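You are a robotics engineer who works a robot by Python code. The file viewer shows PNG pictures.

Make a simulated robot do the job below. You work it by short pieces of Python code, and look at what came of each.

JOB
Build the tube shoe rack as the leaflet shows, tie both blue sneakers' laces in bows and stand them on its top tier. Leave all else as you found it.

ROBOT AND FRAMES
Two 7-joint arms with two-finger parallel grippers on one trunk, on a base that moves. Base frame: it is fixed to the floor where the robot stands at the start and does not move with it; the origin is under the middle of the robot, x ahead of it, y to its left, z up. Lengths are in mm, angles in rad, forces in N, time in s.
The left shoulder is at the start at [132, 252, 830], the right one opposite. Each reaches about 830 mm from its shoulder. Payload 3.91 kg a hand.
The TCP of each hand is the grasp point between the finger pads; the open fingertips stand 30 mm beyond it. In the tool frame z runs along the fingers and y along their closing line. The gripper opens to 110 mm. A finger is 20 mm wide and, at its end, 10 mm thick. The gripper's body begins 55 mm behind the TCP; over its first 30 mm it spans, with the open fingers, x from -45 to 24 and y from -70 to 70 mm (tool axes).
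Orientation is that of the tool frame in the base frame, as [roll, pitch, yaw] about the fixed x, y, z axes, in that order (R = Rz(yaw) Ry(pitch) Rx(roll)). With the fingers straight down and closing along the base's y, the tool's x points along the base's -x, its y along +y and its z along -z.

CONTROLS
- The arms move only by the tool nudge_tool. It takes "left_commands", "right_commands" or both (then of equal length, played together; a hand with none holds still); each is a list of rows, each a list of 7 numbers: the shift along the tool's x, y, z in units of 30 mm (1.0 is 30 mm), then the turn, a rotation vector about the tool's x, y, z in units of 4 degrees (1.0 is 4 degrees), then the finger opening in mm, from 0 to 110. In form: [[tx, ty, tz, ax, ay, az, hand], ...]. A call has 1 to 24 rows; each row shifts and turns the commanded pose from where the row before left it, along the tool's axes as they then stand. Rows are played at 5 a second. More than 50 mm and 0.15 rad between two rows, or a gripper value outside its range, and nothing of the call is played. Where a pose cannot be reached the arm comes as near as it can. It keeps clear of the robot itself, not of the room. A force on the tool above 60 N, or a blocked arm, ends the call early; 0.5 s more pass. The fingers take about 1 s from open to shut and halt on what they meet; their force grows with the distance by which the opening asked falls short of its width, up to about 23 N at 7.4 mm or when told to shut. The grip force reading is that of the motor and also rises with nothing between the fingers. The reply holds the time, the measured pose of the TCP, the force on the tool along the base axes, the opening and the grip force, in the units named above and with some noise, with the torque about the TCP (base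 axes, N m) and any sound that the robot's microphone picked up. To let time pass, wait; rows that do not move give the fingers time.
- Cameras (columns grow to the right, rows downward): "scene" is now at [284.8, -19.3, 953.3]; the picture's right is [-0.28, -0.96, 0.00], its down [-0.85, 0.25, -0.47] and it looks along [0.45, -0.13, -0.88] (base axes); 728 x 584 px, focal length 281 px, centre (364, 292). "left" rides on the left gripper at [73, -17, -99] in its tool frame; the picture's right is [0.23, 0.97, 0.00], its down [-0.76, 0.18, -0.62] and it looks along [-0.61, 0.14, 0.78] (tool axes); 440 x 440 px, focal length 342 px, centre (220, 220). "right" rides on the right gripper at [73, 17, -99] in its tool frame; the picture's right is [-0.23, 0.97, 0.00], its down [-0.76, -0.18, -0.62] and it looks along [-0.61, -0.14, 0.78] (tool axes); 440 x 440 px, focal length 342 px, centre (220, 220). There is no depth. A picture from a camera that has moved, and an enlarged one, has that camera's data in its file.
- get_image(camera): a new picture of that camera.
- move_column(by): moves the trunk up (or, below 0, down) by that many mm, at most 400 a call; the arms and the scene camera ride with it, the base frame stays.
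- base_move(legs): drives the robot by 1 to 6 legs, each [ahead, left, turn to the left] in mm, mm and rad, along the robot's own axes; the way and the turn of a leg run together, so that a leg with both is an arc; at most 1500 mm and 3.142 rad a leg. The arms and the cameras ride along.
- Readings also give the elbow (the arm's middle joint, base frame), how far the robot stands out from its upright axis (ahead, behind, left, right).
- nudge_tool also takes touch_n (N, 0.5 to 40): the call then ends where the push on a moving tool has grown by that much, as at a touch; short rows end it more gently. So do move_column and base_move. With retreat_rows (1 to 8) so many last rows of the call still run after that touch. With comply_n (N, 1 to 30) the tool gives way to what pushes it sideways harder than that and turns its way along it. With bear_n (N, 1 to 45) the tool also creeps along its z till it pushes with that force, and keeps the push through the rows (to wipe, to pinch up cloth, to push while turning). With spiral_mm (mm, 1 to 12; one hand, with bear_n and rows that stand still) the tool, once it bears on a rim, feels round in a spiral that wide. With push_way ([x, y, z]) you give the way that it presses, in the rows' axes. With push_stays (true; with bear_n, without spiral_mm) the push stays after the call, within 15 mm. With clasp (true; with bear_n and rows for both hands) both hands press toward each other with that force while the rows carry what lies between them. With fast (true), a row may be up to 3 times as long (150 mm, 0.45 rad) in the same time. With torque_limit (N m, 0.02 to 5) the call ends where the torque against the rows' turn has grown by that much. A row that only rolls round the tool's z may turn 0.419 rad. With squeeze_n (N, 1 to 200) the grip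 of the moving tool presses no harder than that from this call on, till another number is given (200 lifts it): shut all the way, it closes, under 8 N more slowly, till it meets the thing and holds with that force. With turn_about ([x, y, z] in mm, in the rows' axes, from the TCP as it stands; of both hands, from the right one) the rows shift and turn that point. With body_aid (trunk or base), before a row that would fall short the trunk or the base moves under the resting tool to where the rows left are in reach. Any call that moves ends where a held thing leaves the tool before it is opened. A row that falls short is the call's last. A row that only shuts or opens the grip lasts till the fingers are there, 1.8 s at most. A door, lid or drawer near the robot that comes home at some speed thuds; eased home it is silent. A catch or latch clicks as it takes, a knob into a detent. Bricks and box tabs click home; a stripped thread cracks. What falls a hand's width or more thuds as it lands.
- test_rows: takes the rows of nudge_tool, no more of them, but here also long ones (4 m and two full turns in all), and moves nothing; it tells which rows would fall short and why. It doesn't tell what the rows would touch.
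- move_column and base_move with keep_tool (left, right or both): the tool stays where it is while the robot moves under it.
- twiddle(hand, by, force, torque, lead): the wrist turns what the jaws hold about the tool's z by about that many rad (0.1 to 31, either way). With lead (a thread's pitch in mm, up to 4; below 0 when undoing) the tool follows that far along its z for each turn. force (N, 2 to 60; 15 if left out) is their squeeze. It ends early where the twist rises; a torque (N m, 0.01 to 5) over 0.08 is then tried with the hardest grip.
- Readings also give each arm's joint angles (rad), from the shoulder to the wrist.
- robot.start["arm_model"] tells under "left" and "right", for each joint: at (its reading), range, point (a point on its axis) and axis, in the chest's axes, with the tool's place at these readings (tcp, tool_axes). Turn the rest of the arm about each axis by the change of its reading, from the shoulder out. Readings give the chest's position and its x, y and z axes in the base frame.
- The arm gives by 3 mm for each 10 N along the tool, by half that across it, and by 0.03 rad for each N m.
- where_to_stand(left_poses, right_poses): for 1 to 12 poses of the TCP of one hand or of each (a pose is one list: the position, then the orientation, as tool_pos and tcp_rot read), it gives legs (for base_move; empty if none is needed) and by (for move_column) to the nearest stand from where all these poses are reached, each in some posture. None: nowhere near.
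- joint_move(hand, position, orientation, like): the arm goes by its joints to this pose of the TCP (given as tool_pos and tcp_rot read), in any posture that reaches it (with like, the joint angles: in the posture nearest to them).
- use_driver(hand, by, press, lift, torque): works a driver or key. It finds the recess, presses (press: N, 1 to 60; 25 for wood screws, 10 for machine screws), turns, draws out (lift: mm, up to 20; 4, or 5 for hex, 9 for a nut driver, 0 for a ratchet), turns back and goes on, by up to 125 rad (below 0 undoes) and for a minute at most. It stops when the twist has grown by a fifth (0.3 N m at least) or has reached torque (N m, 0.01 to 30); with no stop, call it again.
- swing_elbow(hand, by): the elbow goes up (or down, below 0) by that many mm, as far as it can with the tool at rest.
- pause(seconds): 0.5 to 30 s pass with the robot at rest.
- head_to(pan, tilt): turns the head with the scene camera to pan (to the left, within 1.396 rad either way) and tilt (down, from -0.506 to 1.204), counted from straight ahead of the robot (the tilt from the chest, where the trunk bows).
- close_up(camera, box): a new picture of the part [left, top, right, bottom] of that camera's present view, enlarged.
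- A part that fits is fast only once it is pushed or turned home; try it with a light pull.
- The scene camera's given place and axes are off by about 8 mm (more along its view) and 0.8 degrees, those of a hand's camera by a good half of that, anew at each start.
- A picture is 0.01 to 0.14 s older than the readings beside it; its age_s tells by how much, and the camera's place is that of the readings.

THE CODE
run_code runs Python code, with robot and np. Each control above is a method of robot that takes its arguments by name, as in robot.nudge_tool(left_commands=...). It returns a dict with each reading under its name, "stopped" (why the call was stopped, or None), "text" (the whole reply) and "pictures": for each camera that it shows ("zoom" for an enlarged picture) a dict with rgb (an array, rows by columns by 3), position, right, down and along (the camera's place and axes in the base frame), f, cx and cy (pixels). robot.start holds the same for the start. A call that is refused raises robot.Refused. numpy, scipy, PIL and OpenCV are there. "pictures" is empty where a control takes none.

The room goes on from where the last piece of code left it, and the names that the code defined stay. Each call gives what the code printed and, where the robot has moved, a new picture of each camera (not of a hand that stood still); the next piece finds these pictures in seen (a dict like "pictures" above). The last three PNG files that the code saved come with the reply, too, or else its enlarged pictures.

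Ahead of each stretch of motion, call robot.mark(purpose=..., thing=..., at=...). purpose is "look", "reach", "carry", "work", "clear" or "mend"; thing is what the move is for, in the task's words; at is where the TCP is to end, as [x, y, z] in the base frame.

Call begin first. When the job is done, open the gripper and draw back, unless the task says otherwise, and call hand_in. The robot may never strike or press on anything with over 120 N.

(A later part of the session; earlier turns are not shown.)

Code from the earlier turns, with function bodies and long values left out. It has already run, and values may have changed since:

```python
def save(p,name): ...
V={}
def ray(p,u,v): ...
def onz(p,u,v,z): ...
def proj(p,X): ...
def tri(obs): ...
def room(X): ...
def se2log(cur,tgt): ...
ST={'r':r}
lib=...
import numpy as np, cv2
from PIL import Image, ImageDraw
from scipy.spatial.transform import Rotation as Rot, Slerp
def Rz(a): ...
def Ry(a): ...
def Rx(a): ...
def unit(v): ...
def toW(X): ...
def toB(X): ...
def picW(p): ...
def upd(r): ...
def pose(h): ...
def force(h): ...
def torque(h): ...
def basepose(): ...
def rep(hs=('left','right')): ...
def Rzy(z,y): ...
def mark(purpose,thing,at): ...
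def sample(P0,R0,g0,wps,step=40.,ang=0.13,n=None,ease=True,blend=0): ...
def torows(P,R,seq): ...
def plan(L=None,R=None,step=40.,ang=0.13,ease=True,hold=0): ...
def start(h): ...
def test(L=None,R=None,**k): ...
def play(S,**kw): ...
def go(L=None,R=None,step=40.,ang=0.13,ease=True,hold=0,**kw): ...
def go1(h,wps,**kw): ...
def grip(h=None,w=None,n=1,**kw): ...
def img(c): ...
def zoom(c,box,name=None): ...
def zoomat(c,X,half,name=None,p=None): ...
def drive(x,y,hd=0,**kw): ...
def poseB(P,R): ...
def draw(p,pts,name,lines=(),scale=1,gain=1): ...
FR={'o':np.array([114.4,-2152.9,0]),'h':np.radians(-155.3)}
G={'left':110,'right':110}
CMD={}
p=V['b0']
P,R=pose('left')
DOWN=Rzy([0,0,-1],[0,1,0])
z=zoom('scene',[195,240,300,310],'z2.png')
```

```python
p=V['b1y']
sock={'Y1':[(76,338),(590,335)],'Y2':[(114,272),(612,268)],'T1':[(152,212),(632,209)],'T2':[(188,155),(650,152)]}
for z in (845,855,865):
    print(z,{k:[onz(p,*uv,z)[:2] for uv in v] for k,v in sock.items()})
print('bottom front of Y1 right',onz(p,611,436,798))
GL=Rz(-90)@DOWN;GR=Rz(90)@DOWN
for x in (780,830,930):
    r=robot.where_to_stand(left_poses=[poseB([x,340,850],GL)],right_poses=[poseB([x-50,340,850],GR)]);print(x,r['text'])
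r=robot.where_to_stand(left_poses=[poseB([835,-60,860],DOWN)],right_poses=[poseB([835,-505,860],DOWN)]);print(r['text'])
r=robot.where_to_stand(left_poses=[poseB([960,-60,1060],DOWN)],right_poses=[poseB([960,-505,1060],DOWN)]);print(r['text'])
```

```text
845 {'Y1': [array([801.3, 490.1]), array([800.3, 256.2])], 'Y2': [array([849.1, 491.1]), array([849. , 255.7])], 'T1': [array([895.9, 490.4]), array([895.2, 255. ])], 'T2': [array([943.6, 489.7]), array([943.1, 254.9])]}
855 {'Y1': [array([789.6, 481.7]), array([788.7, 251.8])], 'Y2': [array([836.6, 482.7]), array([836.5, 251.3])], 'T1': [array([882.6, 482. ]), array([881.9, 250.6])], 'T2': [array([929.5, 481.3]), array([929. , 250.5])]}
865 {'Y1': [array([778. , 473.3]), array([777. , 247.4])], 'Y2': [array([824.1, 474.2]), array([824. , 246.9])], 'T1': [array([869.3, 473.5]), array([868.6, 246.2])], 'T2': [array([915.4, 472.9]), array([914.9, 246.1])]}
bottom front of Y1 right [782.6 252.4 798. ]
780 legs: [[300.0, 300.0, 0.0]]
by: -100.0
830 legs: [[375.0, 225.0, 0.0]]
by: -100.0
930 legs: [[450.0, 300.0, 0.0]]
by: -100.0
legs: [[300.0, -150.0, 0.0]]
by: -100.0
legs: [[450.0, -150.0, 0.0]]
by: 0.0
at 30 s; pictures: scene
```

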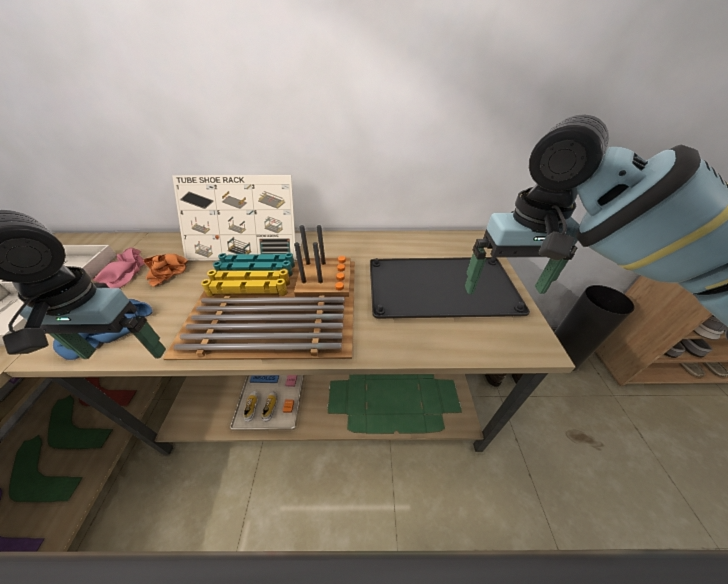

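```python
mark('reach','yellow side frames',[470,300,1000])
t=test(L=[([480,300,1000],GL,42)],R=[([480,-200,1020],GR,42)])
if 'every row' in t:
    go(L=[([480,300,1000],GL,42)],R=[([480,-200,1020],GR,42)])
rep();print(ST['all']['stands out'])
```

```text
every row is in reach
left P [ 480.7  300.2 1002.8] z [-0.006, 0.002, -1.0] y [1.0, 0.004, -0.006] F [ 0.6 -0.4 -0.2] T [0.01, -0.02, -0.01] w 41.7 gf 0.1 q [1.52, 0.92, -1.4, 1.7, 1.43, -1.57, -0.78]
right P [ 480.9 -200.1 1020.4] z [-0.004, -0.003, -1.0] y [-1.0, -0.003, 0.004] F [ 0.3 -0.3  0.3] T [0.01, -0.04, -0.01] w 41.7 gf 0.1 q [1.53, 0.67, -1.37, 1.68, 1.4, -1.66, -0.59]
t 33.6 stopped None []
[539.0, 280.0, 570.0, 507.0]
at 34 s; pictures: scene, right, left
```

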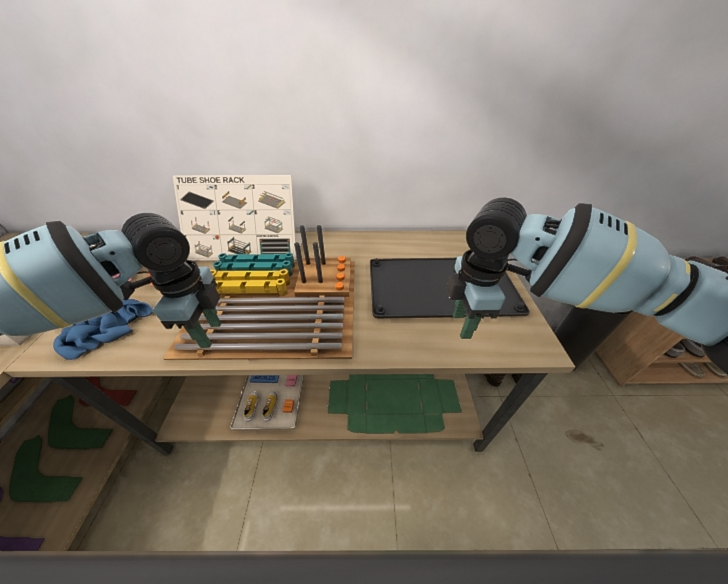

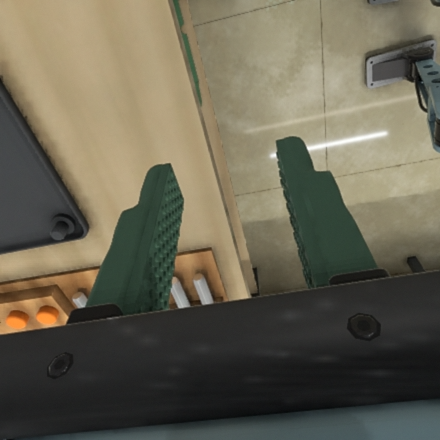

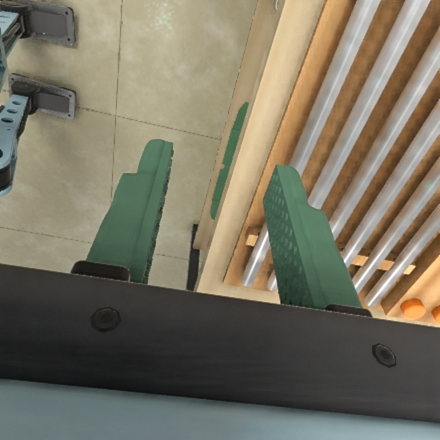

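```python
pl=picW(seen['left']);pr=picW(seen['right']);V['b2l']=pl;V['b2r']=pr
print('toes',onz(pl,75,118,10),onz(pl,75,92,10),onz(pl,74,45,10),onz(pr,366,55,10),onz(pr,367,87,10))
for z in (400,500,600): print(z,onz(pl,17,160,z),onz(pr,430,130,z))
a=zoom('left',[0,0,220,220],'z0.png');b=zoom('right',[240,0,440,200],'z1.png')
```

```text
toes [  96.1 -161.4   10. ] [ 98.2 -74.2  10. ] [98.6 63.8 10. ] [90.2 67.2 10. ] [ 84.2 164.5  10. ]
400 [  95.3 -104.2  400. ] [ 78.  138.6 400. ]
500 [147.9 -36.  500. ] [131.7  81.2 500. ]
600 [200.5  32.3 600. ] [185.3  23.9 600. ]
at 34 s; pictures: z0.png, z1.png
```

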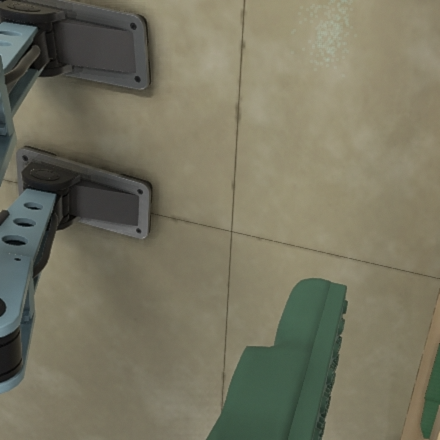

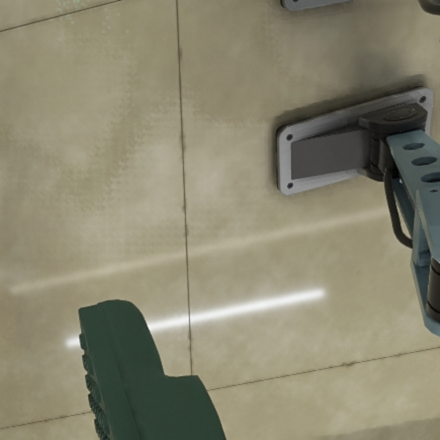

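```python
p=V['b1z']
def height(p,base,uv):
    o,d=ray(p,*uv);t=((base[:2]-o[:2])@d[:2])/(d[:2]@d[:2]);return o+d*t
hb=onz(p,440,317,798);print('holder front bottom',hb);ht=height(p,hb,(439,300));print('holder top',ht)
for b_,t_ in [((474,260),(447,117)),((538,260),(519,117)),((491,190),(467,50)),((549,190),(532,50))]:
    b=onz(p,*b_,ht[2]);print(b,height(p,b,t_))
for uv in [(611,271),(614,235),(617,202),(620,171)]: print('cap',onz(p,*uv,ht[2]+12))
```

```text
holder front bottom [778.6 213.9 798. ]
holder top [779.3 211.7 816.9]
[829.8 189.9 816.9] [829.9 189.4 962.8]
[829.  134.6 816.9] [829.2 133.8 962.8]
[929.4 188.4 816.9] [929.4 188.6 963.7]
[928.7 134.3 816.9] [928.7 134.1 963.6]
cap [800.2  69.3 828.9]
cap [847.5  69.1 828.9]
cap [894.2  68.7 828.9]
cap [941.2  68.1 828.9]
at 34 s; pictures: none, as the robot has not moved
```

```python
mark('reach','yellow side frames',[780,280,1050])
go(L=[([500,215,1030],GL,42)],R=[([450,-50,1050],GR,42)])
drive(320,320,0)
upd(robot.head_to(pan=0,tilt=1.0))
rep()
PIC={}
def snap(tag,cams=('scene','left','right')):
    for c in cams:
        p=img(c);p['cam']=c;PIC[tag+c[0]]=p
snap('a')
```

```text
base [326.1 320.2] -0.09 None [554.0, 280.0, 516.0, 397.0]
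left P [ 821.8  541.6 1028.9] z [0.004, 0.002, -1.0] y [1.0, 0.016, 0.004] F [ 0.  -0.1 -0.3] T [-0.04, -0.01, -0.03] w 41.7 gf 0.0 q [1.56, 0.7, -1.38, 1.62, 1.42, -1.64, -0.65]
right P [ 773.5  274.1 1051.6] z [0.006, 0.003, -1.0] y [-1.0, -0.011, -0.006] F [ 0.6 -0.2 -0.2] T [-0.02, 0.01, -0.03] w 41.7 gf 0.0 q [1.6, 0.33, -1.39, 1.64, 1.43, -1.7, -0.29]
t 39.7 stopped None []
at 40 s; pictures: scene, right, left
```

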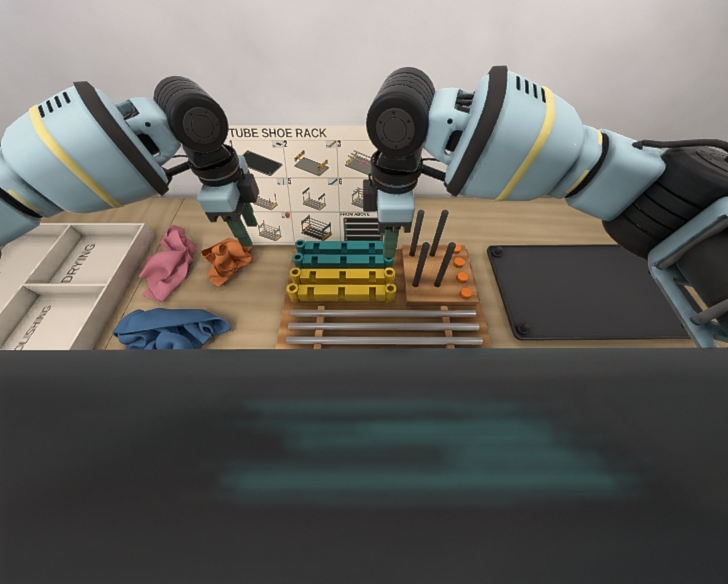

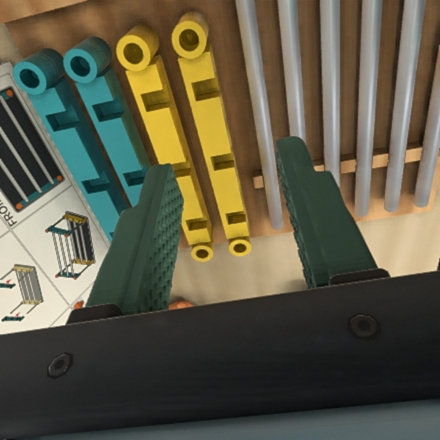

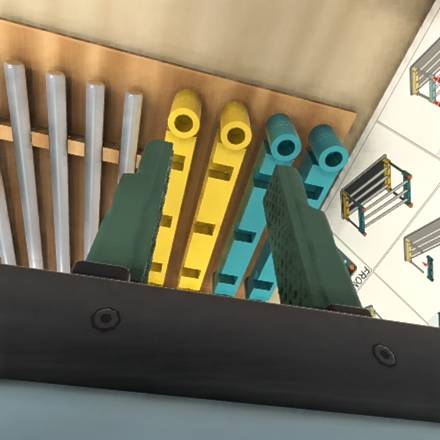

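```python
for k in ('as','al','ar'): print(k,{a:(np.round(b,3).tolist() if a!='cam' else b) for a,b in PIC[k].items() if a!='rgb'})
print(V['b1']['position'],np.round(V['b1']['along'],3).tolist(),ST['all']['chest position'],toW(ST['all']['chest position']))
PIC['as1']=zoom('scene',[275,200,425,320],'z0.png');PIC['as1']['cam']='scene'
PIC['al1']=zoom('left',[150,70,370,290],'z1.png');PIC['al1']['cam']='left'
PIC['ar1']=zoom('right',[0,0,280,280],'z2.png');PIC['ar1']['cam']='right'
```

```text
as {'position': [429.003, 320.563, 1407.3], 'right': [-0.001, -1.0, 0.0], 'down': [-0.841, 0.001, -0.541], 'along': [0.541, -0.001, -0.841], 'f': 281.1, 'cx': 364.0, 'cy': 292.0, 'age_s': 0.044, 'cam': 'scene'}
al {'position': [802.99, 614.366, 1126.9], 'right': [0.97, 0.242, 0.001], 'down': [0.189, -0.759, 0.623], 'along': [0.152, -0.604, -0.782], 'f': 342.4, 'cx': 220.0, 'cy': 220.0, 'age_s': 0.041, 'cam': 'left'}
ar {'position': [757.429, 201.094, 1150.0], 'right': [-0.976, 0.216, -0.004], 'down': [0.165, 0.762, 0.627], 'along': [0.139, 0.611, -0.779], 'f': 342.4, 'cx': 220.0, 'cy': 220.0, 'age_s': 0.03, 'cam': 'right'}
[ 122.4   -0.6 1427.1] [0.731, -0.01, -0.682] [-41.4, -2578.2, 1251.0] [ 319.3  321.3 1251. ]
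at 40 s; pictures: z0.png, z1.png, z2.png
```

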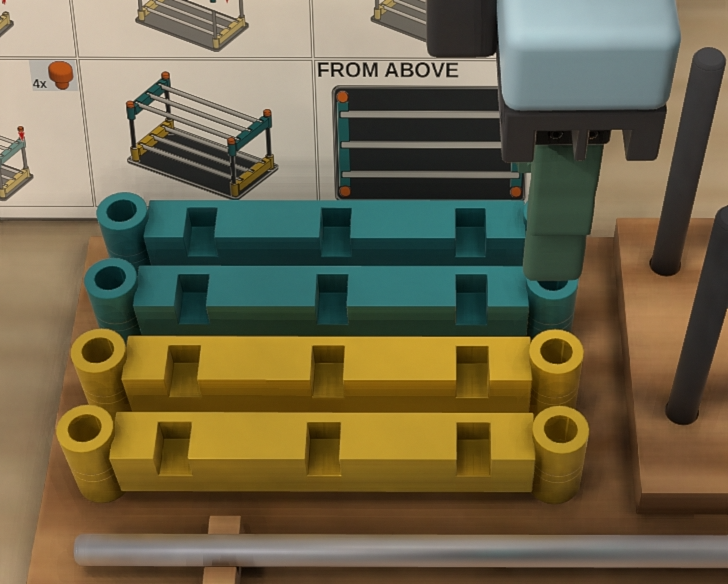

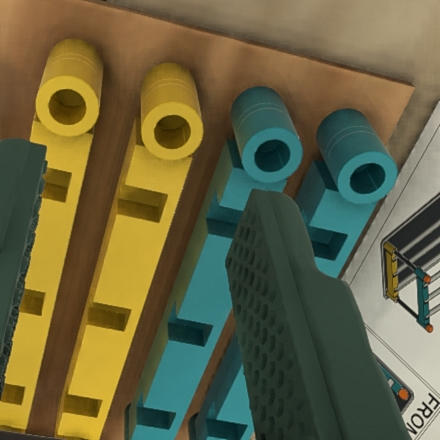

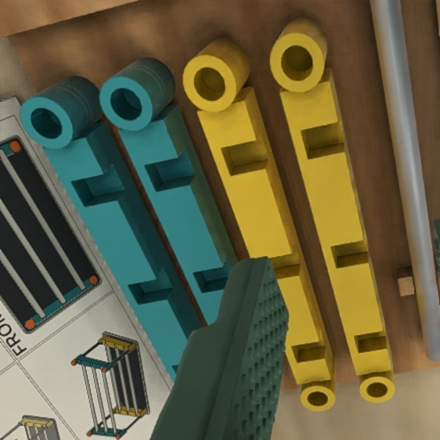

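```python
lib2='''
from scipy.optimize import least_squares
def corr(p,c=None):
    c=CAL[p['cam']] if c is None else c
    M=np.column_stack([p['right'],p['down'],p['along']]);U,_,Vt=np.linalg.svd(M);M=U@Vt
    q=dict(p);q['position']=p['position']+M@c[:3];M2=M@Rot.from_rotvec(c[3:6]*1e-3).as_matrix()
    q['right'],q['down'],q['along']=M2.T
    return q
def cp(k): return corr(PIC[k])
def addobs(k,**kw):
    for n,uv in kw.items(): OBS[(k,n)]=uv
def keep(k,p,cam): p['cam']=cam;PIC[k]=p;return p
def zk(k,cam,box,name=None): return keep(k,zoom(cam,box,name),cam)
def zka(k,cam,X,half,name=None):
    p=img(cam);p['cam']=cam
    return keep(k,zoomat(cam,X,half,name,corr(p)),cam)
def ba(extra=None,verbose=True,fixcal=False):
    cams=['scene','left','right']
    names=sorted({n for k,n in OBS});names=[n for n in names if sum(1 for k,m in OBS if m==n)>1 or n in PTS]
    obs=[(k,n,uv) for (k,n),uv in OBS.items() if n in names]
    def grp(k): return (PIC[k]['cam'],)+tuple(np.round(PIC[k]['position']/4).astype(int)) if 'grp' not in PIC[k] else PIC[k]['grp']
    groups=[]
    gi={}
    for k in sorted({k for k,n,uv in obs}):
        for j,k2 in enumerate(groups):
            if PIC[k2]['cam']==PIC[k]['cam'] and np.linalg.norm(PIC[k2]['position']-PIC[k]['position'])<3 and np.linalg.norm(PIC[k2]['along']-PIC[k]['along'])<.006: gi[k]=j;break
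        else: gi[k]=len(groups);groups.append(k)
    X0=[]
    for n in names:
        if n in PTS: X0.append(PTS[n])
        else: X0.append(tri([(cp(k),*uv) for k,m,uv in obs if m==n])[0])
    x0=np.concatenate([np.concatenate([CAL[c] for c in cams]),np.zeros(6*len(groups)),np.ravel(X0)])
    ni={n:i for i,n in enumerate(names)};ng=len(groups)
    bypic={}
    for k,n,uv in obs: bypic.setdefault(k,[]).append((ni[n],uv))
    bypic={k:(np.array([a for a,b in v]),np.array([b for a,b in v],float)) for k,v in bypic.items()}
    sg=np.array([5,5,7,9,9,9,3,3,4,5.5,5.5,5.5,3,3,4,5.5,5.5,5.5]);sp=np.tile([.5,.5,.5,1.2,1.2,1.2],ng)
    c0=np.concatenate([CAL[c] for c in cams])
    def res(x,raw=False):
        C=x[:18].reshape(3,6);D=x[18:18+6*ng].reshape(-1,6);X=x[18+6*ng:].reshape(-1,3);out=[];rw={}
        for k,(ii,uv) in bypic.items():
            p=PIC[k];q=corr(p,C[cams.index(p['cam'])]+D[gi[k]]);e=proj(q,X[ii])-uv
            s=max(0.7,p['f']/1500);out.append((e/s).ravel());rw[k]=(ii,e)
        if raw: return rw
        out+=[(x[:18]-c0)/.01 if fixcal else x[:18]/sg,x[18:18+6*ng]/sp]
        if extra: out.append(np.array(extra({n:X[i] for n,i in ni.items()})))
        return np.concatenate(out)
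    s=least_squares(res,x0,loss='soft_l1',f_scale=2,x_scale='jac',max_nfev=40)
    x=s.x
    cov=np.linalg.pinv(s.jac.T@s.jac);sd=np.sqrt(np.diag(cov))
    for i,c in enumerate(cams):
        CAL[c]=x[6*i:6*i+6].copy()
        if verbose: print(c,CAL[c],'+-',sd[6*i:6*i+6])
    for n,i in ni.items():
        PTS[n]=x[18+6*ng+3*i:21+6*ng+3*i].copy();PSD[n]=sd[18+6*ng+3*i:21+6*ng+3*i]
    for k,(ii,e) in res(x,True).items():
        m=np.linalg.norm(e,axis=1)
        if m.max()>2.5*max(0.7,PIC[k]['f']/1500): print('resid',k,names[ii[m.argmax()]],e[m.argmax()])
    print('cost',round(s.cost,1),'n',len(obs))
def show(*pre):
    for n in sorted(PTS):
        if not pre or n.startswith(pre): print(n,PTS[n],'+-',PSD.get(n))
'''
exec(lib2)
CAL={c:np.zeros(6) for c in('scene','left','right')};OBS={};PTS={};PSD={}
for k,c in dict(b1y='scene',b1z='scene',b1='scene',b0l='left',b0r='right',b2l='left',b2r='right').items(): keep(k,V[k],c)
addobs('b1y',Y1L=(76,338),Y1R=(590,335),Y2L=(114,272),Y2R=(612,268),T1L=(152,212),T1R=(632,209),T2L=(188,155),T2R=(650,152))
addobs('as1',Y1L=(85,427),Y1R=(560,427),Y2L=(98,349),Y2R=(556,349),T1L=(110,277),T2L=(121,210))
addobs('al1',Y1L=(67,106),Y2L=(171,131),T1L=(273,155),T2L=(367,178))
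addobs('ar1',T2R=(47,122),T1R=(126,103),Y2R=(209,82),Y1R=(297,61),Y2L=(317,398),Y1L=(377,388))
def ex1(X):
    n=[k for k in X if k[0] in'YT' and len(k)==3];z=np.mean([X[k][2] for k in n])
    L=[np.linalg.norm(X[a+'L']-X[a+'R']) for a in('Y1','Y2','T1','T2')]
    return [(X[k][2]-z)/.2 for k in n]+[(l-np.mean(L))/.2 for l in L]
ba(ex1);show()
for a in('Y1','Y2','T1','T2'): print(np.linalg.norm(PTS[a+'L']-PTS[a+'R']))
```

```text
scene [ 2.5  4.4 -0.1 -1.2 -0.9  3.9] +- [3.1 3.5 3.5 3.9 3.1 3.1]
left [-0.6  0.6 -1.7 -0.4 -0.6  0.1] +- [2.3 2.5 2.9 5.2 5.  4. ]
right [-1.7  0.7  2.1  1.  -1.2  0.8] +- [2.4 2.5 2.6 4.6 4.4 4.4]
cost 5.8 n 24
T1L [896.3 489.9 841.1] +- [2.5 2.6 2.7]
T1R [894.  254.1 841.2] +- [2.6 2.5 2.7]
T2L [943.6 489.4 841.2] +- [2.6 2.6 2.7]
T2R [941.2 253.6 841.2] +- [2.8 2.6 2.7]
Y1L [800.4 490.2 841.1] +- [2.3 2.6 2.7]
Y1R [798.4 254.5 841.2] +- [2.4 2.5 2.7]
Y2L [848.  490.  841.3] +- [2.4 2.6 2.7]
Y2R [846.5 254.1 841.2] +- [2.5 2.5 2.7]
235.73845000169885
235.84684926282986
235.8162820664905
235.7811613984916
at 40 s; pictures: none, as the robot has not moved
```

```python
zk('as2','scene',[340,262,410,318],'z0.png')
zk('ar2','right',[110,5,230,125],'z1.png')
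zk('al2','left',[155,80,275,200],'z2.png')
```

```text
at 40 s; pictures: z0.png, z1.png, z2.png
```

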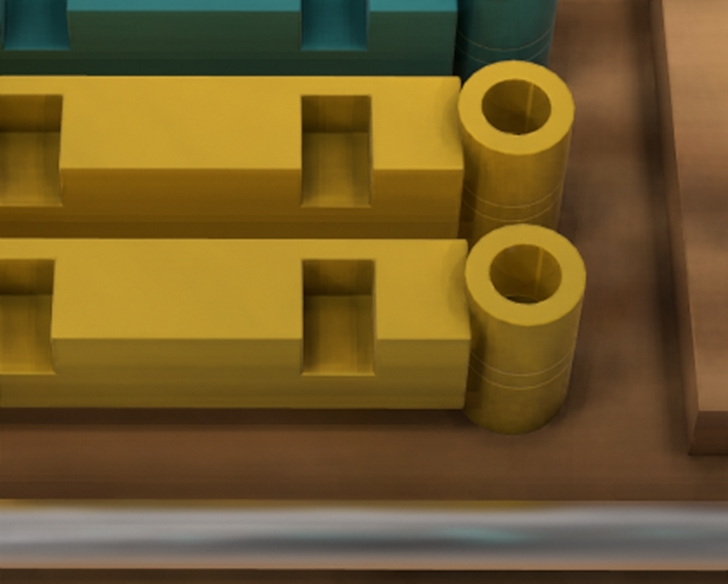

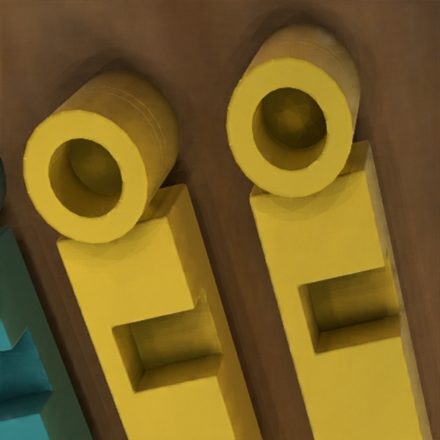

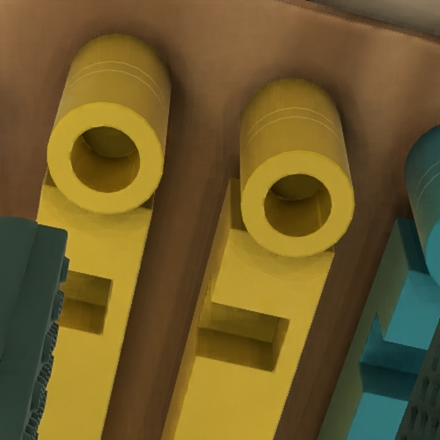

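```python
addobs('as2',Y1R=(525.5,272.5),Y2R=(516,107),y1rb=(467,240),y1rf=(470,339),y1rfb=(464,408),y2rb=(460,77),y2rf=(463,170),y1pa=(303,260),y1pb=(374,260),y2pa=(302,96),y2pb=(370,96),y1pfl=(303,374),y2pfl=(302,205))
addobs('ar2',Y1R=(290,128),Y2R=(86,177),y1rb=(250,196),y1rf=(363,170),y1rfb=(370,143),y2rb=(58,240),y2rf=(167,214),y1pa=(314,353),y1pb=(299,285),y2pa=(135,391),y2pb=(113,327),y2pfl=(223,353))
addobs('al2',Y1L=(105,159),Y2L=(297,205))
ba(ex1);show('y','Y')
p=cp('as2');z=PTS['Y1R'][2]
print('hole d',np.linalg.norm(onz(p,490,272,z)-onz(p,562,272,z)),'outer',np.linalg.norm(onz(p,466,272,z)-onz(p,585,272,z)))
print('bottom',height(p,PTS['Y1R']-[13.5,0,0],(515,433)))
p=cp('as1')
for uv in [(157,422),(191,422),(307,422),(340,422),(456,422),(490,422)]: print(onz(p,*uv,PTS['y1pa'][2]))
```

```text
scene [ 1.6  3.4  2.3 -0.9 -0.9  2.6] +- [3.  3.4 3.4 3.8 3.  3.1]
left [-0.9  0.8 -2.1 -0.8 -1.2  1.9] +- [2.3 2.5 2.9 5.2 5.  3.9]
right [-2.   0.8  1.5  0.7  0.2 -0.7] +- [2.4 2.4 2.6 4.3 4.3 4.2]
cost 20.3 n 50
Y1L [800.3 490.1 842.1] +- [2.3 2.5 2.7]
Y1R [798.6 254.9 842.1] +- [2.4 2.5 2.7]
Y2L [847.9 489.8 842.2] +- [2.4 2.5 2.7]
Y2R [846.3 254.6 842.1] +- [2.5 2.5 2.7]
y1pa [807.3 306.6 834.9] +- [2.4 2.5 2.8]
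y1pb [806.5 289.7 835.5] +- [2.4 2.5 2.8]
y1rb [812.3 267.9 835.3] +- [2.4 2.5 2.8]
y1rf [785.4 268.3 834.4] +- [2.4 2.5 2.8]
y1rfb [784.5 268.7 805.4] +- [2.5 2.5 2.9]
y2pa [854.5 306.1 835.6] +- [2.5 2.5 2.9]
y2pb [854.1 289.5 835.8] +- [2.5 2.5 2.9]
y2pfl [832.8 306.2 820.6] +- [2.5 2.5 2.9]
y2rb [859.6 267.4 835.9] +- [2.5 2.5 3. ]
y2rf [832.7 267.7 834.7] +- [2.5 2.5 2.9]
hole d 16.57217582908053 outer 27.390148031495883
bottom [785.1 254.9 792.4]
[808.3 456.9 834.9]
[808.2 439.8 834.9]
[808.  381.6 834.9]
[807.9 365.1 834.9]
[807.6 306.9 834.9]
[807.5 289.9 834.9]
at 40 s; pictures: none, as the robot has not moved
```

```python
def frame_pose(a):
    L,R=PTS[a+'L'],PTS[a+'R'];d=L-R;return (L+R)/2,np.degrees(np.arctan2(d[1],d[0]))-90
c,yaw=frame_pose('Y1');print(c,yaw)
mark('reach','yellow side frame',[c[0],c[1],836])
go(R=[([c[0]-5,c[1]-15,960],Rz(yaw)@GR,37),([c[0],c[1],885],Rz(yaw)@GR,37)],step=35,hold=1)
rep()
snap('b',('right','scene'))
draw(cp('br'),[PTS[n] for n in PTS],'z0.png',lines=[[c+[s*13.7,y,-7] for y in(-104,104)] for s in(-1,1)]+[[c+[-13.7,y,-7],c+[8.5,y,-7]] for y in(-83.5,-66.5,-8.5,8.5,66.5,83.5)],scale=2)
zka('bs1','scene',c+[0,0,20],55,'z1.png')
```

```text
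[799.4 372.5 842.1] -0.433285545653078
left P [ 821.7  541.3 1029.2] z [0.006, 0.002, -1.0] y [1.0, 0.016, 0.006] F [-0.9  0.7  0.2] T [-0.01, 0.04, 0.01] w 41.7 gf 0.0 q [1.57, 0.7, -1.38, 1.62, 1.42, -1.64, -0.65]
right P [801.1 373.3 883.6] z [0.002, -0.003, -1.0] y [-1.0, 0.002, -0.002] F [-1.2  0.5  0.1] T [0.03, 0.02, 0.02] w 37.7 gf 0.0 q [1.39, -0.04, -1.56, 1.08, 1.23, -1.43, -0.43]
t 41.6 stopped None []
at 42 s; pictures: scene, right, z0.png, z1.png
```

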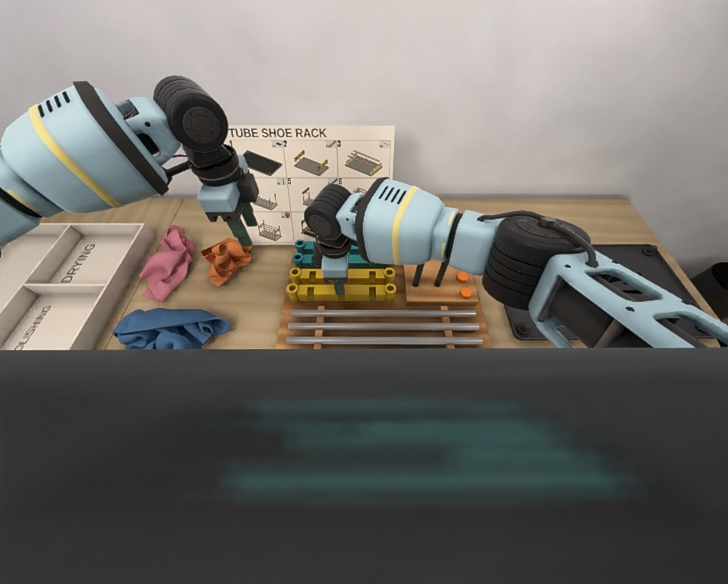

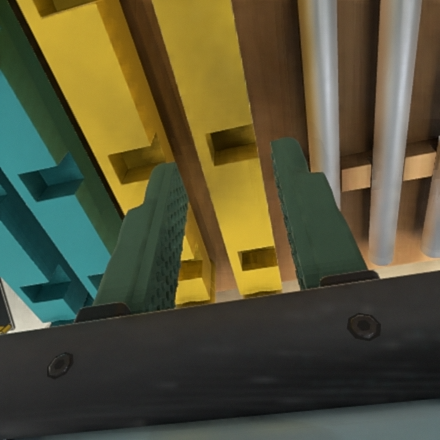

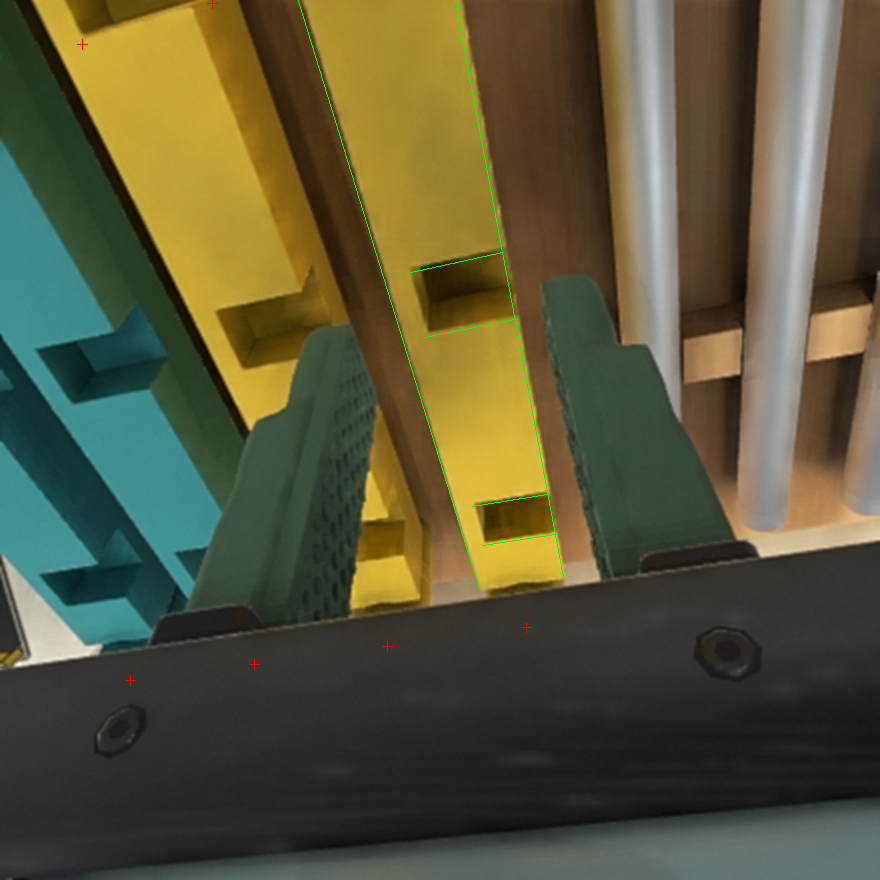

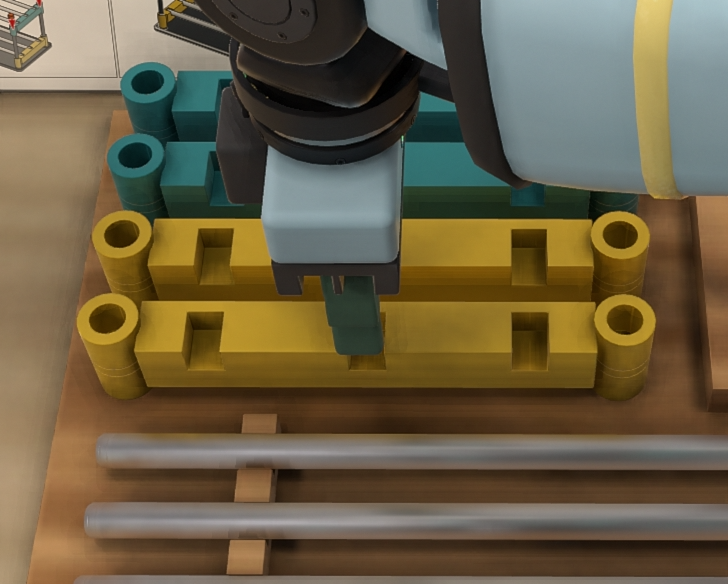

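```python
def toolpic(p,P,R):
    q=dict(p);q['position']=R.T@(p['position']-P)
    for k in('right','down','along'):q[k]=R.T@p[k]
    return q
def onplane(p,u,v,X0,n):
    o,d=ray(p,u,v);n=np.array(n,float);return o+d*((np.array(X0)-o)@n)/(d@n)
P,R=pose('right');q=toolpic(cp('br'),P,R);print(q['position'])
for uv in [(543,283),(597,277),(618,345),(647,346),(678,420),(730,540),(612,575),(347,325),(308,330),(287,408),(256,420),(190,605)]:
    print(uv,onplane(q,uv[0]/2,uv[1]/2,[10,0,0],[1,0,0]))
zk('br1','right',[130,110,350,330],'z0.png')
q=toolpic(cp('br1'),P,R);w=ST['all']['right_grip_width']
draw(q,[[x,s*w/2,30] for x in(-10,10) for s in(-1,1)],'z0.png',scale=2)
```

```text
[ 73.   16.1 -96.7]
(543, 283) [10.  22.2 28.4]
(597, 277) [10.  32.4 26.2]
(618, 345) [10.  31.4  1.1]
(647, 346) [10.  35.6 -0.8]
(678, 420) [ 10.   35.3 -20.6]
(730, 540) [ 10.   35.  -43.2]
(612, 575) [ 10.   21.4 -45.6]
(347, 325) [ 10.  -18.3  28.1]
(308, 330) [ 10.  -27.   29.6]
(287, 408) [ 10.  -26.4   1.6]
(256, 420) [ 10.  -31.9  -0.3]
(190, 605) [ 10.  -32.  -40.4]
at 42 s; pictures: z0.png
```

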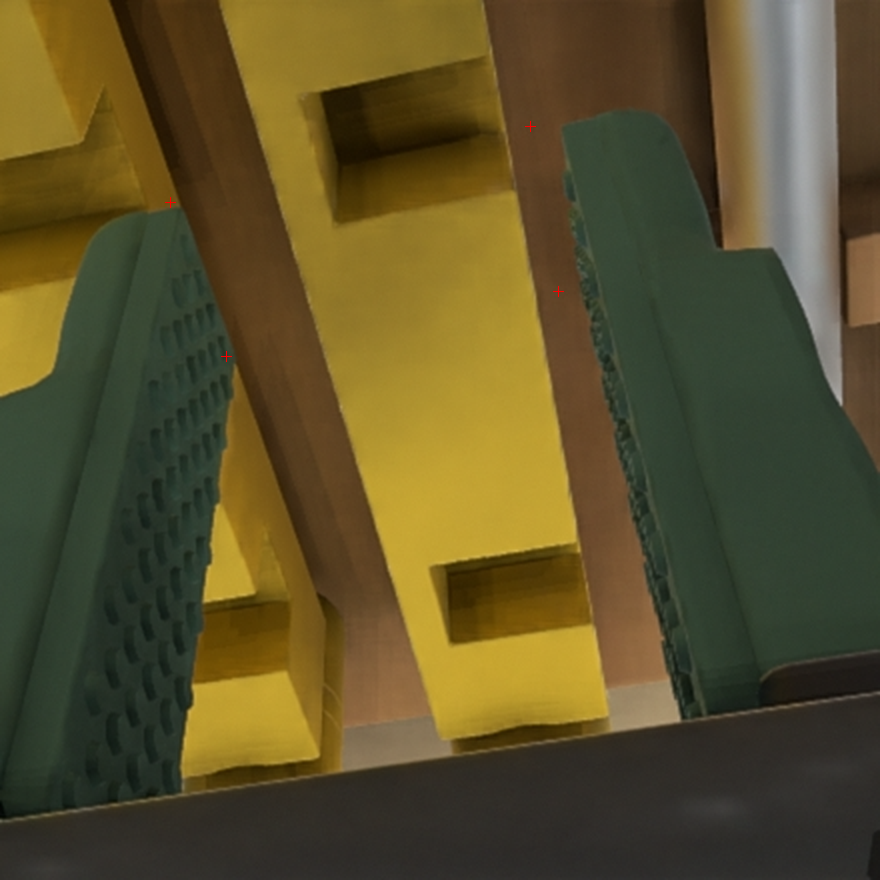

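```python
lib3='''
def toolobs(k,h,minus=None,plus=None):
    P,R=pose(h);w=ST['all'][h+'_grip_width']
    q=toolpic(PIC[k],P,R)
    for s,uv in((-1,minus),(1,plus)):
        if uv is not None: TOBS.append((q,s,w,np.array(uv,float)))
'''
exec(lib3);TOBS=[]
toolobs('br1','right',minus=(90.5,104),plus=(281.5,63.5))
lib2=lib2.replace("        if extra: out","""        for q_,s_,w_,uv_ in TOBS:
            e=proj(corr(q_,C[cams.index(q_['cam'])]),[10,s_*(w_/2+1.3),29.5])-uv_
            out.append(e/(q_['f']/140)/np.array([.3,.7]))
        if extra: out""")
exec(lib2)
addobs('br1',y1ca=(334/2,222/2),y1cb=(303/2,96/2),y1la=(449/2,644/2),y1lb=(431/2,566/2),y1lc=(593/2,622/2),y1ld=(579/2,544/2))
addobs('bs1',y1la=(190,312),y1lb=(224,312),y1lc=(184,339),y1ld=(219,339),Y1L=(107,319),Y1R=(624,319),Y2L=(121,234),Y2R=(619,234),T1L=(135,156),T2L=(147,82))
addobs('as1',y1ca=(307,422),y1cb=(340,422))
zk('al3','left',[130,110,350,330],'z0.png')
ba(ex1);show('Y','y1')
P,R=pose('left');draw(toolpic(cp('al3'),P,R),[[10,s*(41.7/2+1.3),29.5] for s in(-1,1)],'z0.png',scale=2)
```

```text
scene [ 3.5  4.5  2.9  1.  -0.8  1.3] +- [2.4 2.9 2.5 3.8 2.9 2.9]
left [-1.1  1.7 -1.6 -1.8 -1.   1.4] +- [1.8 2.1 2.1 5.1 4.7 3.8]
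right [-4.8  1.6  0.3  5.4  4.8  2.1] +- [0.7 0.8 1.3 3.6 4.2 4. ]
resid bs1 y1ld [1.8 7.9]
cost 60.8 n 68
Y1L [800.5 488.3 841.5] +- [1.2 1.4 1.8]
Y1R [799.3 253.2 841.6] +- [1.  1.  1.8]
Y2L [848.2 488.1 841.7] +- [1.2 1.4 1.8]
Y2R [847.2 252.9 841.6] +- [1.1 1.  1.8]
y1ca [809.2 379.8 833.6] +- [0.7 1.2 2.3]
y1cb [808.7 363.  833.8] +- [0.7 1.1 2.4]
y1la [809.1 453.  836.4] +- [0.8 1.5 1.9]
y1lb [808.7 437.4 835.4] +- [0.7 1.5 1.9]
y1lc [787.3 452.  838.1] +- [0.7 1.5 1.9]
y1ld [787.2 436.1 837.8] +- [0.7 1.5 2. ]
y1pa [807.8 304.8 834.9] +- [1. 1. 2.]
y1pb [807.1 287.9 835.4] +- [1. 1. 2.]
y1rb [812.9 266.  835.1] +- [1. 1. 2.]
y1rf [785.9 266.4 834.4] +- [1. 1. 2.]
y1rfb [784.9 266.6 805.7] +- [1.1 1.1 2.2]
at 42 s; pictures: z0.png
```

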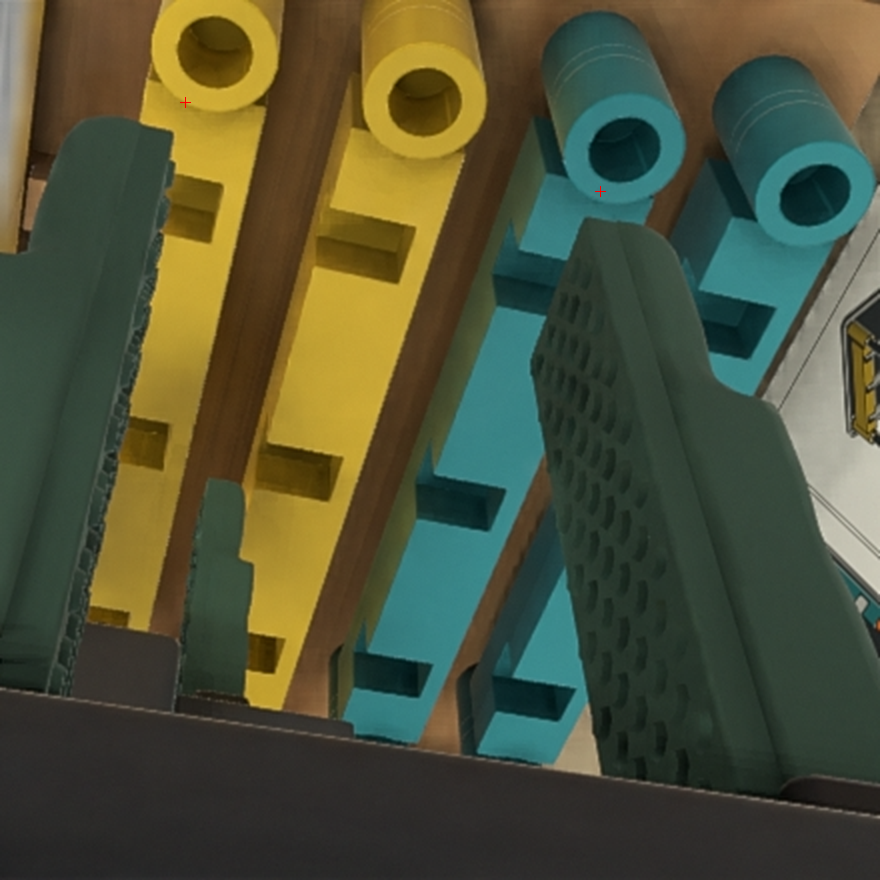

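```python
toolobs('al3','left',minus=(86,65.5),plus=(291.5,110.5))
del OBS[('bs1','y1lc')],OBS[('bs1','y1ld')],OBS[('br1','y1lc')],OBS[('br1','y1ld')],PTS['y1lc'],PTS['y1ld']
ba(ex1);show('Y','T')
c,yaw=frame_pose('Y1');print(c,yaw)
r=go(R=[([c[0],c[1],860],Rz(yaw)@GR,37),([c[0],c[1],c[2]-4],None,37)],step=20,touch_n=8)
rep('right')
if not r['stopped']:
    grip('right',0);rep('right')
```

```text
scene [ 3.3  3.6  2.1 -0.5 -1.3  2. ] +- [2.4 2.7 2.2 3.6 2.9 2.8]
left [ 0.4 -1.2 -2.7 -5.  -0.2  1. ] +- [0.7 1.  1.2 5.4 4.2 3.7]
right [-4.3  1.5  1.4  5.   2.  -1.1] +- [0.6 0.7 1.2 3.5 3.5 3.9]
cost 29.3 n 64
T1L [898.  489.5 839.9] +- [1.  1.  1.3]
T1R [896.2 253.3 839.9] +- [1.2 0.9 1.3]
T2L [945.8 489.2 840. ] +- [1.2 1.  1.3]
T2R [943.7 253.  840. ] +- [1.4 1.  1.3]
Y1L [801.7 489.9 839.9] +- [0.8 0.9 1.3]
Y1R [800.4 253.9 840. ] +- [0.9 0.8 1.3]
Y2L [849.6 489.7 840.1] +- [0.8 0.9 1.3]
Y2R [848.5 253.6 840. ] +- [1.  0.9 1.3]
[801.  371.9 840. ] -0.33139334641141716
right P [799.5 372.6 838. ] z [0.001, -0.002, -1.0] y [-1.0, 0.012, -0.001] F [-1.   0.6 -0.8] T [-0.01, -0.0, 0.01] w 37.7 gf 0.1 q [1.32, -0.07, -1.58, 0.97, 1.18, -1.35, -0.47]
t 43.9 stopped None []
right P [801.7 370.1 837.7] z [0.002, 0.006, -1.0] y [-1.0, 0.012, -0.002] F [-0.9  0.6 -0.1] T [-0.01, 0.0, -0.01] w 27.6 gf 23.2 q [1.32, -0.07, -1.57, 0.98, 1.19, -1.35, -0.48]
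t 44.9 stopped None []
at 45 s; pictures: scene, right
```

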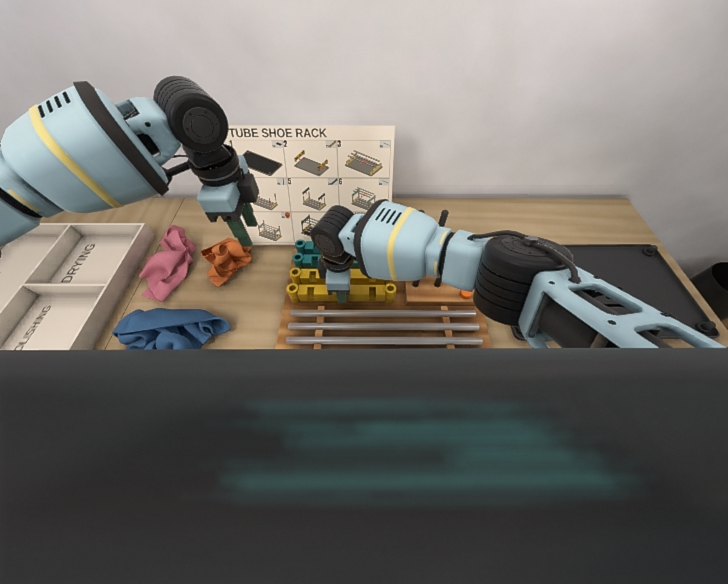

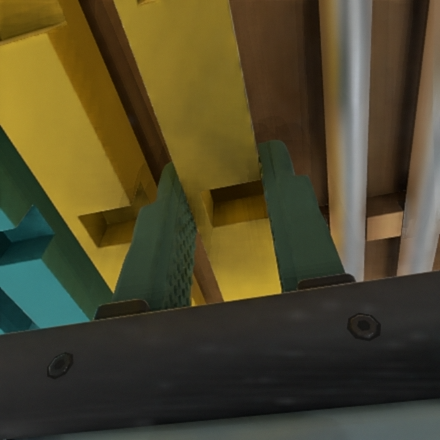

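```python
for i in range(4):
    r=robot.get_image(camera='right');p=picW(r['pictures']['right']);print(np.round(p['position'],2).tolist(),np.round(p['along'],4).tolist(),list(r.keys()))
print(ST['all']['text'])
c2,yaw2=frame_pose('Y2');print(c2,yaw2)
P,R=pose('right')
test(R=[(P+[0,0,70],R),([730,330,1000],R),([690,60,1030],Rz(45)@DOWN)])
```

```text
[782.98, 297.32, 937.0] [0.1498, 0.6114, -0.777] ['stopped', 'text', 'taken', 'pictures']
[782.98, 297.32, 937.0] [0.1498, 0.6114, -0.777] ['stopped', 'text', 'taken', 'pictures']
[782.98, 297.32, 937.0] [0.1498, 0.6114, -0.777] ['stopped', 'text', 'taken', 'pictures']
[782.98, 297.32, 937.0] [0.1498, 0.6114, -0.777] ['stopped', 'text', 'taken', 'pictures']
clock: 44.9
left_tool_pos: [-405.9, -2988.2, 1028.9]
left_tcp_rot: [3.138, -0.002, -1.124]
left_force: [-0.3, 0.5, 0.0]
left_mean force: [-0.1, 0.06, -0.24]
left_torque: [0.01, 0.0, 0.03]
left_grip_width: 41.7
left_gripper_force: 0.1
left_joint angles: [1.566, 0.7, -1.379, 1.625, 1.424, -1.644, -0.649]
left_elbow: [-120.5, -3101.3, 1199.3]
right_tool_pos: [-459.3, -2824.1, 837.7]
right_tcp_rot: [-3.14, 0.006, 1.99]
right_force: [1.1, -0.2, -0.1]
right_mean force: [0.05, -0.17, -0.15]
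right_torque: [0.01, 0.0, -0.01]
right_grip_width: 27.6
right_gripper_force: 23.2
right_joint angles: [1.316, -0.066, -1.573, 0.976, 1.187, -1.346, -0.476]
right_elbow: [-415.7, -2525.1, 1102.5]
right joints allow a turn about the tool's z of: [3.665, -2.443]
trunk travel left (down, up): [-500.0, 15.0]
robot x, y, heading: [-48.3, -2580.6, -2.712]
stands out: [555.0, 280.0, 517.0, 311.0]
chest position: [-41.5, -2578.2, 1251.0]
chest axes: [[-0.8932, -0.4092, -0.1864], [0.4164, -0.9092, 0.0], [-0.1694, -0.0776, 0.9825]]
head pan, tilt: [0.0, 0.998]
[849.  371.7 840. ] -0.2899767212293938
every row is in reach
at 45 s; pictures: scene
```

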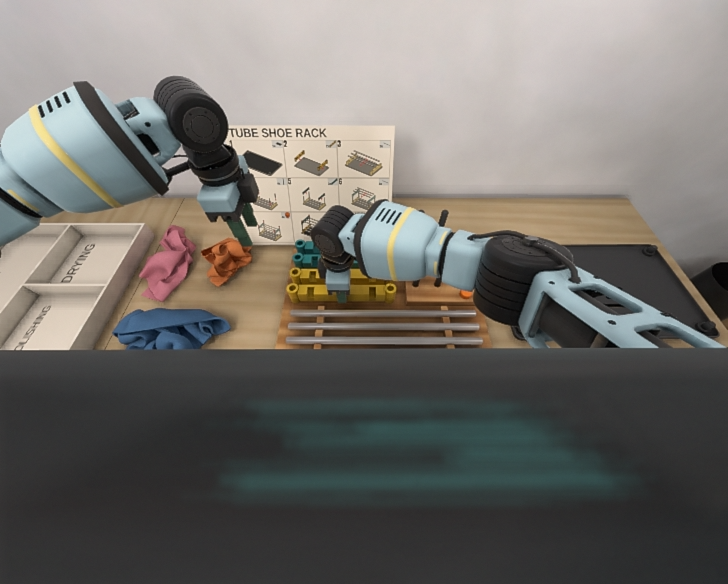

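```python
lib4='''
def start(h):
    P,R=pose(h)
    if h in CMD and CMD[h] is not None:
        Q,S=CMD[h]
        if np.linalg.norm(Q-P)<TOL[0] and Rot.from_matrix(R.T@S).magnitude()<TOL[1]: return Q,S
    return P,R
def seq(h,wps,**k): return sample(*start(h),G[h],wps,**k)
def both(sl,sr,dl=0,dr=0,hold=0):
    sl=[(*start('left'),G['left'])]*dl+list(sl);sr=[(*start('right'),G['right'])]*dr+list(sr)
    N=max(len(sl),len(sr))+hold
    return {'left':sl+[sl[-1]]*(N-len(sl)),'right':sr+[sr[-1]]*(N-len(sr))}
def tests(S):
    out={}
    for h,s in S.items():
        if len(s)>24: s=[s[i] for i in np.round(np.linspace(0,len(s)-1,24)).astype(int)]
        out[h+'_commands']=torows(*start(h),s)
    t=robot.test_rows(**out)['text'];print(t);return 'every row is in reach' in t
def err(h):
    P,R=pose(h);Q,S=CMD[h];print(h,'err',P-Q,'mrad',Rot.from_matrix(R@S.T).as_rotvec()*1000)
'''
exec(lib4);TOL=[4.,0.02]
CMD={}
P,R=pose('right')
sr=seq('right',[(P+[0,0,60],R,0),([730,330,1000],R,0),([720,150,1040],Rz(50)@DOWN,0),([770,-60,1020],DOWN,0)])
sl=seq('left',[([c2[0]-3,c2[1]+20,960],Rz(yaw2)@GL,37),([c2[0],c2[1],885],Rz(yaw2)@GL,37)],step=35)
S=both(sl,sr,dl=len(sr)-len(sl)+1,hold=1);print(len(sr),len(sl))
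if tests(S):
    mark('carry','yellow side frame',[770,-60,1020])
    play(S);rep();err('left');err('right')
    snap('c')
    draw(cp('cl'),[PTS[n] for n in PTS],'z0.png',lines=[[c2+[s*13.7,y,-7] for y in(-104,104)] for s in(-1,1)]+[[c2+[-13.7,y,-7],c2+[8.5,y,-7]] for y in(-83.5,-66.5,-8.5,8.5,66.5,83.5)],scale=2)
```

```text
18 8
every row is in reach
left P [847.5 370.6 885.2] z [0.001, -0.0, -1.0] y [1.0, -0.008, 0.001] F [-0.1 -0.7 -0.1] T [0.0, 0.0, 0.0] w 37.6 gf 0.1 q [1.4, 0.18, -1.5, 1.12, 1.25, -1.42, -0.62]
right P [ 771.8  -59.  1023.1] z [-0.004, 0.0, -1.0] y [-0.001, 1.0, 0.0] F [ 0.1  0.7 -0.8] T [0.01, 0.0, 0.0] w 27.6 gf 23.2 q [1.44, 1.11, -1.26, 1.77, 1.44, -1.62, 0.63]
t 49.4 stopped None []
left err [-1.6 -1.1  0.2] mrad [-0.  -0.6 -3.2]
right err [1.8 1.  3.1] mrad [0.4 4.  0.9]
at 49 s; pictures: scene, right, left, z0.png
```

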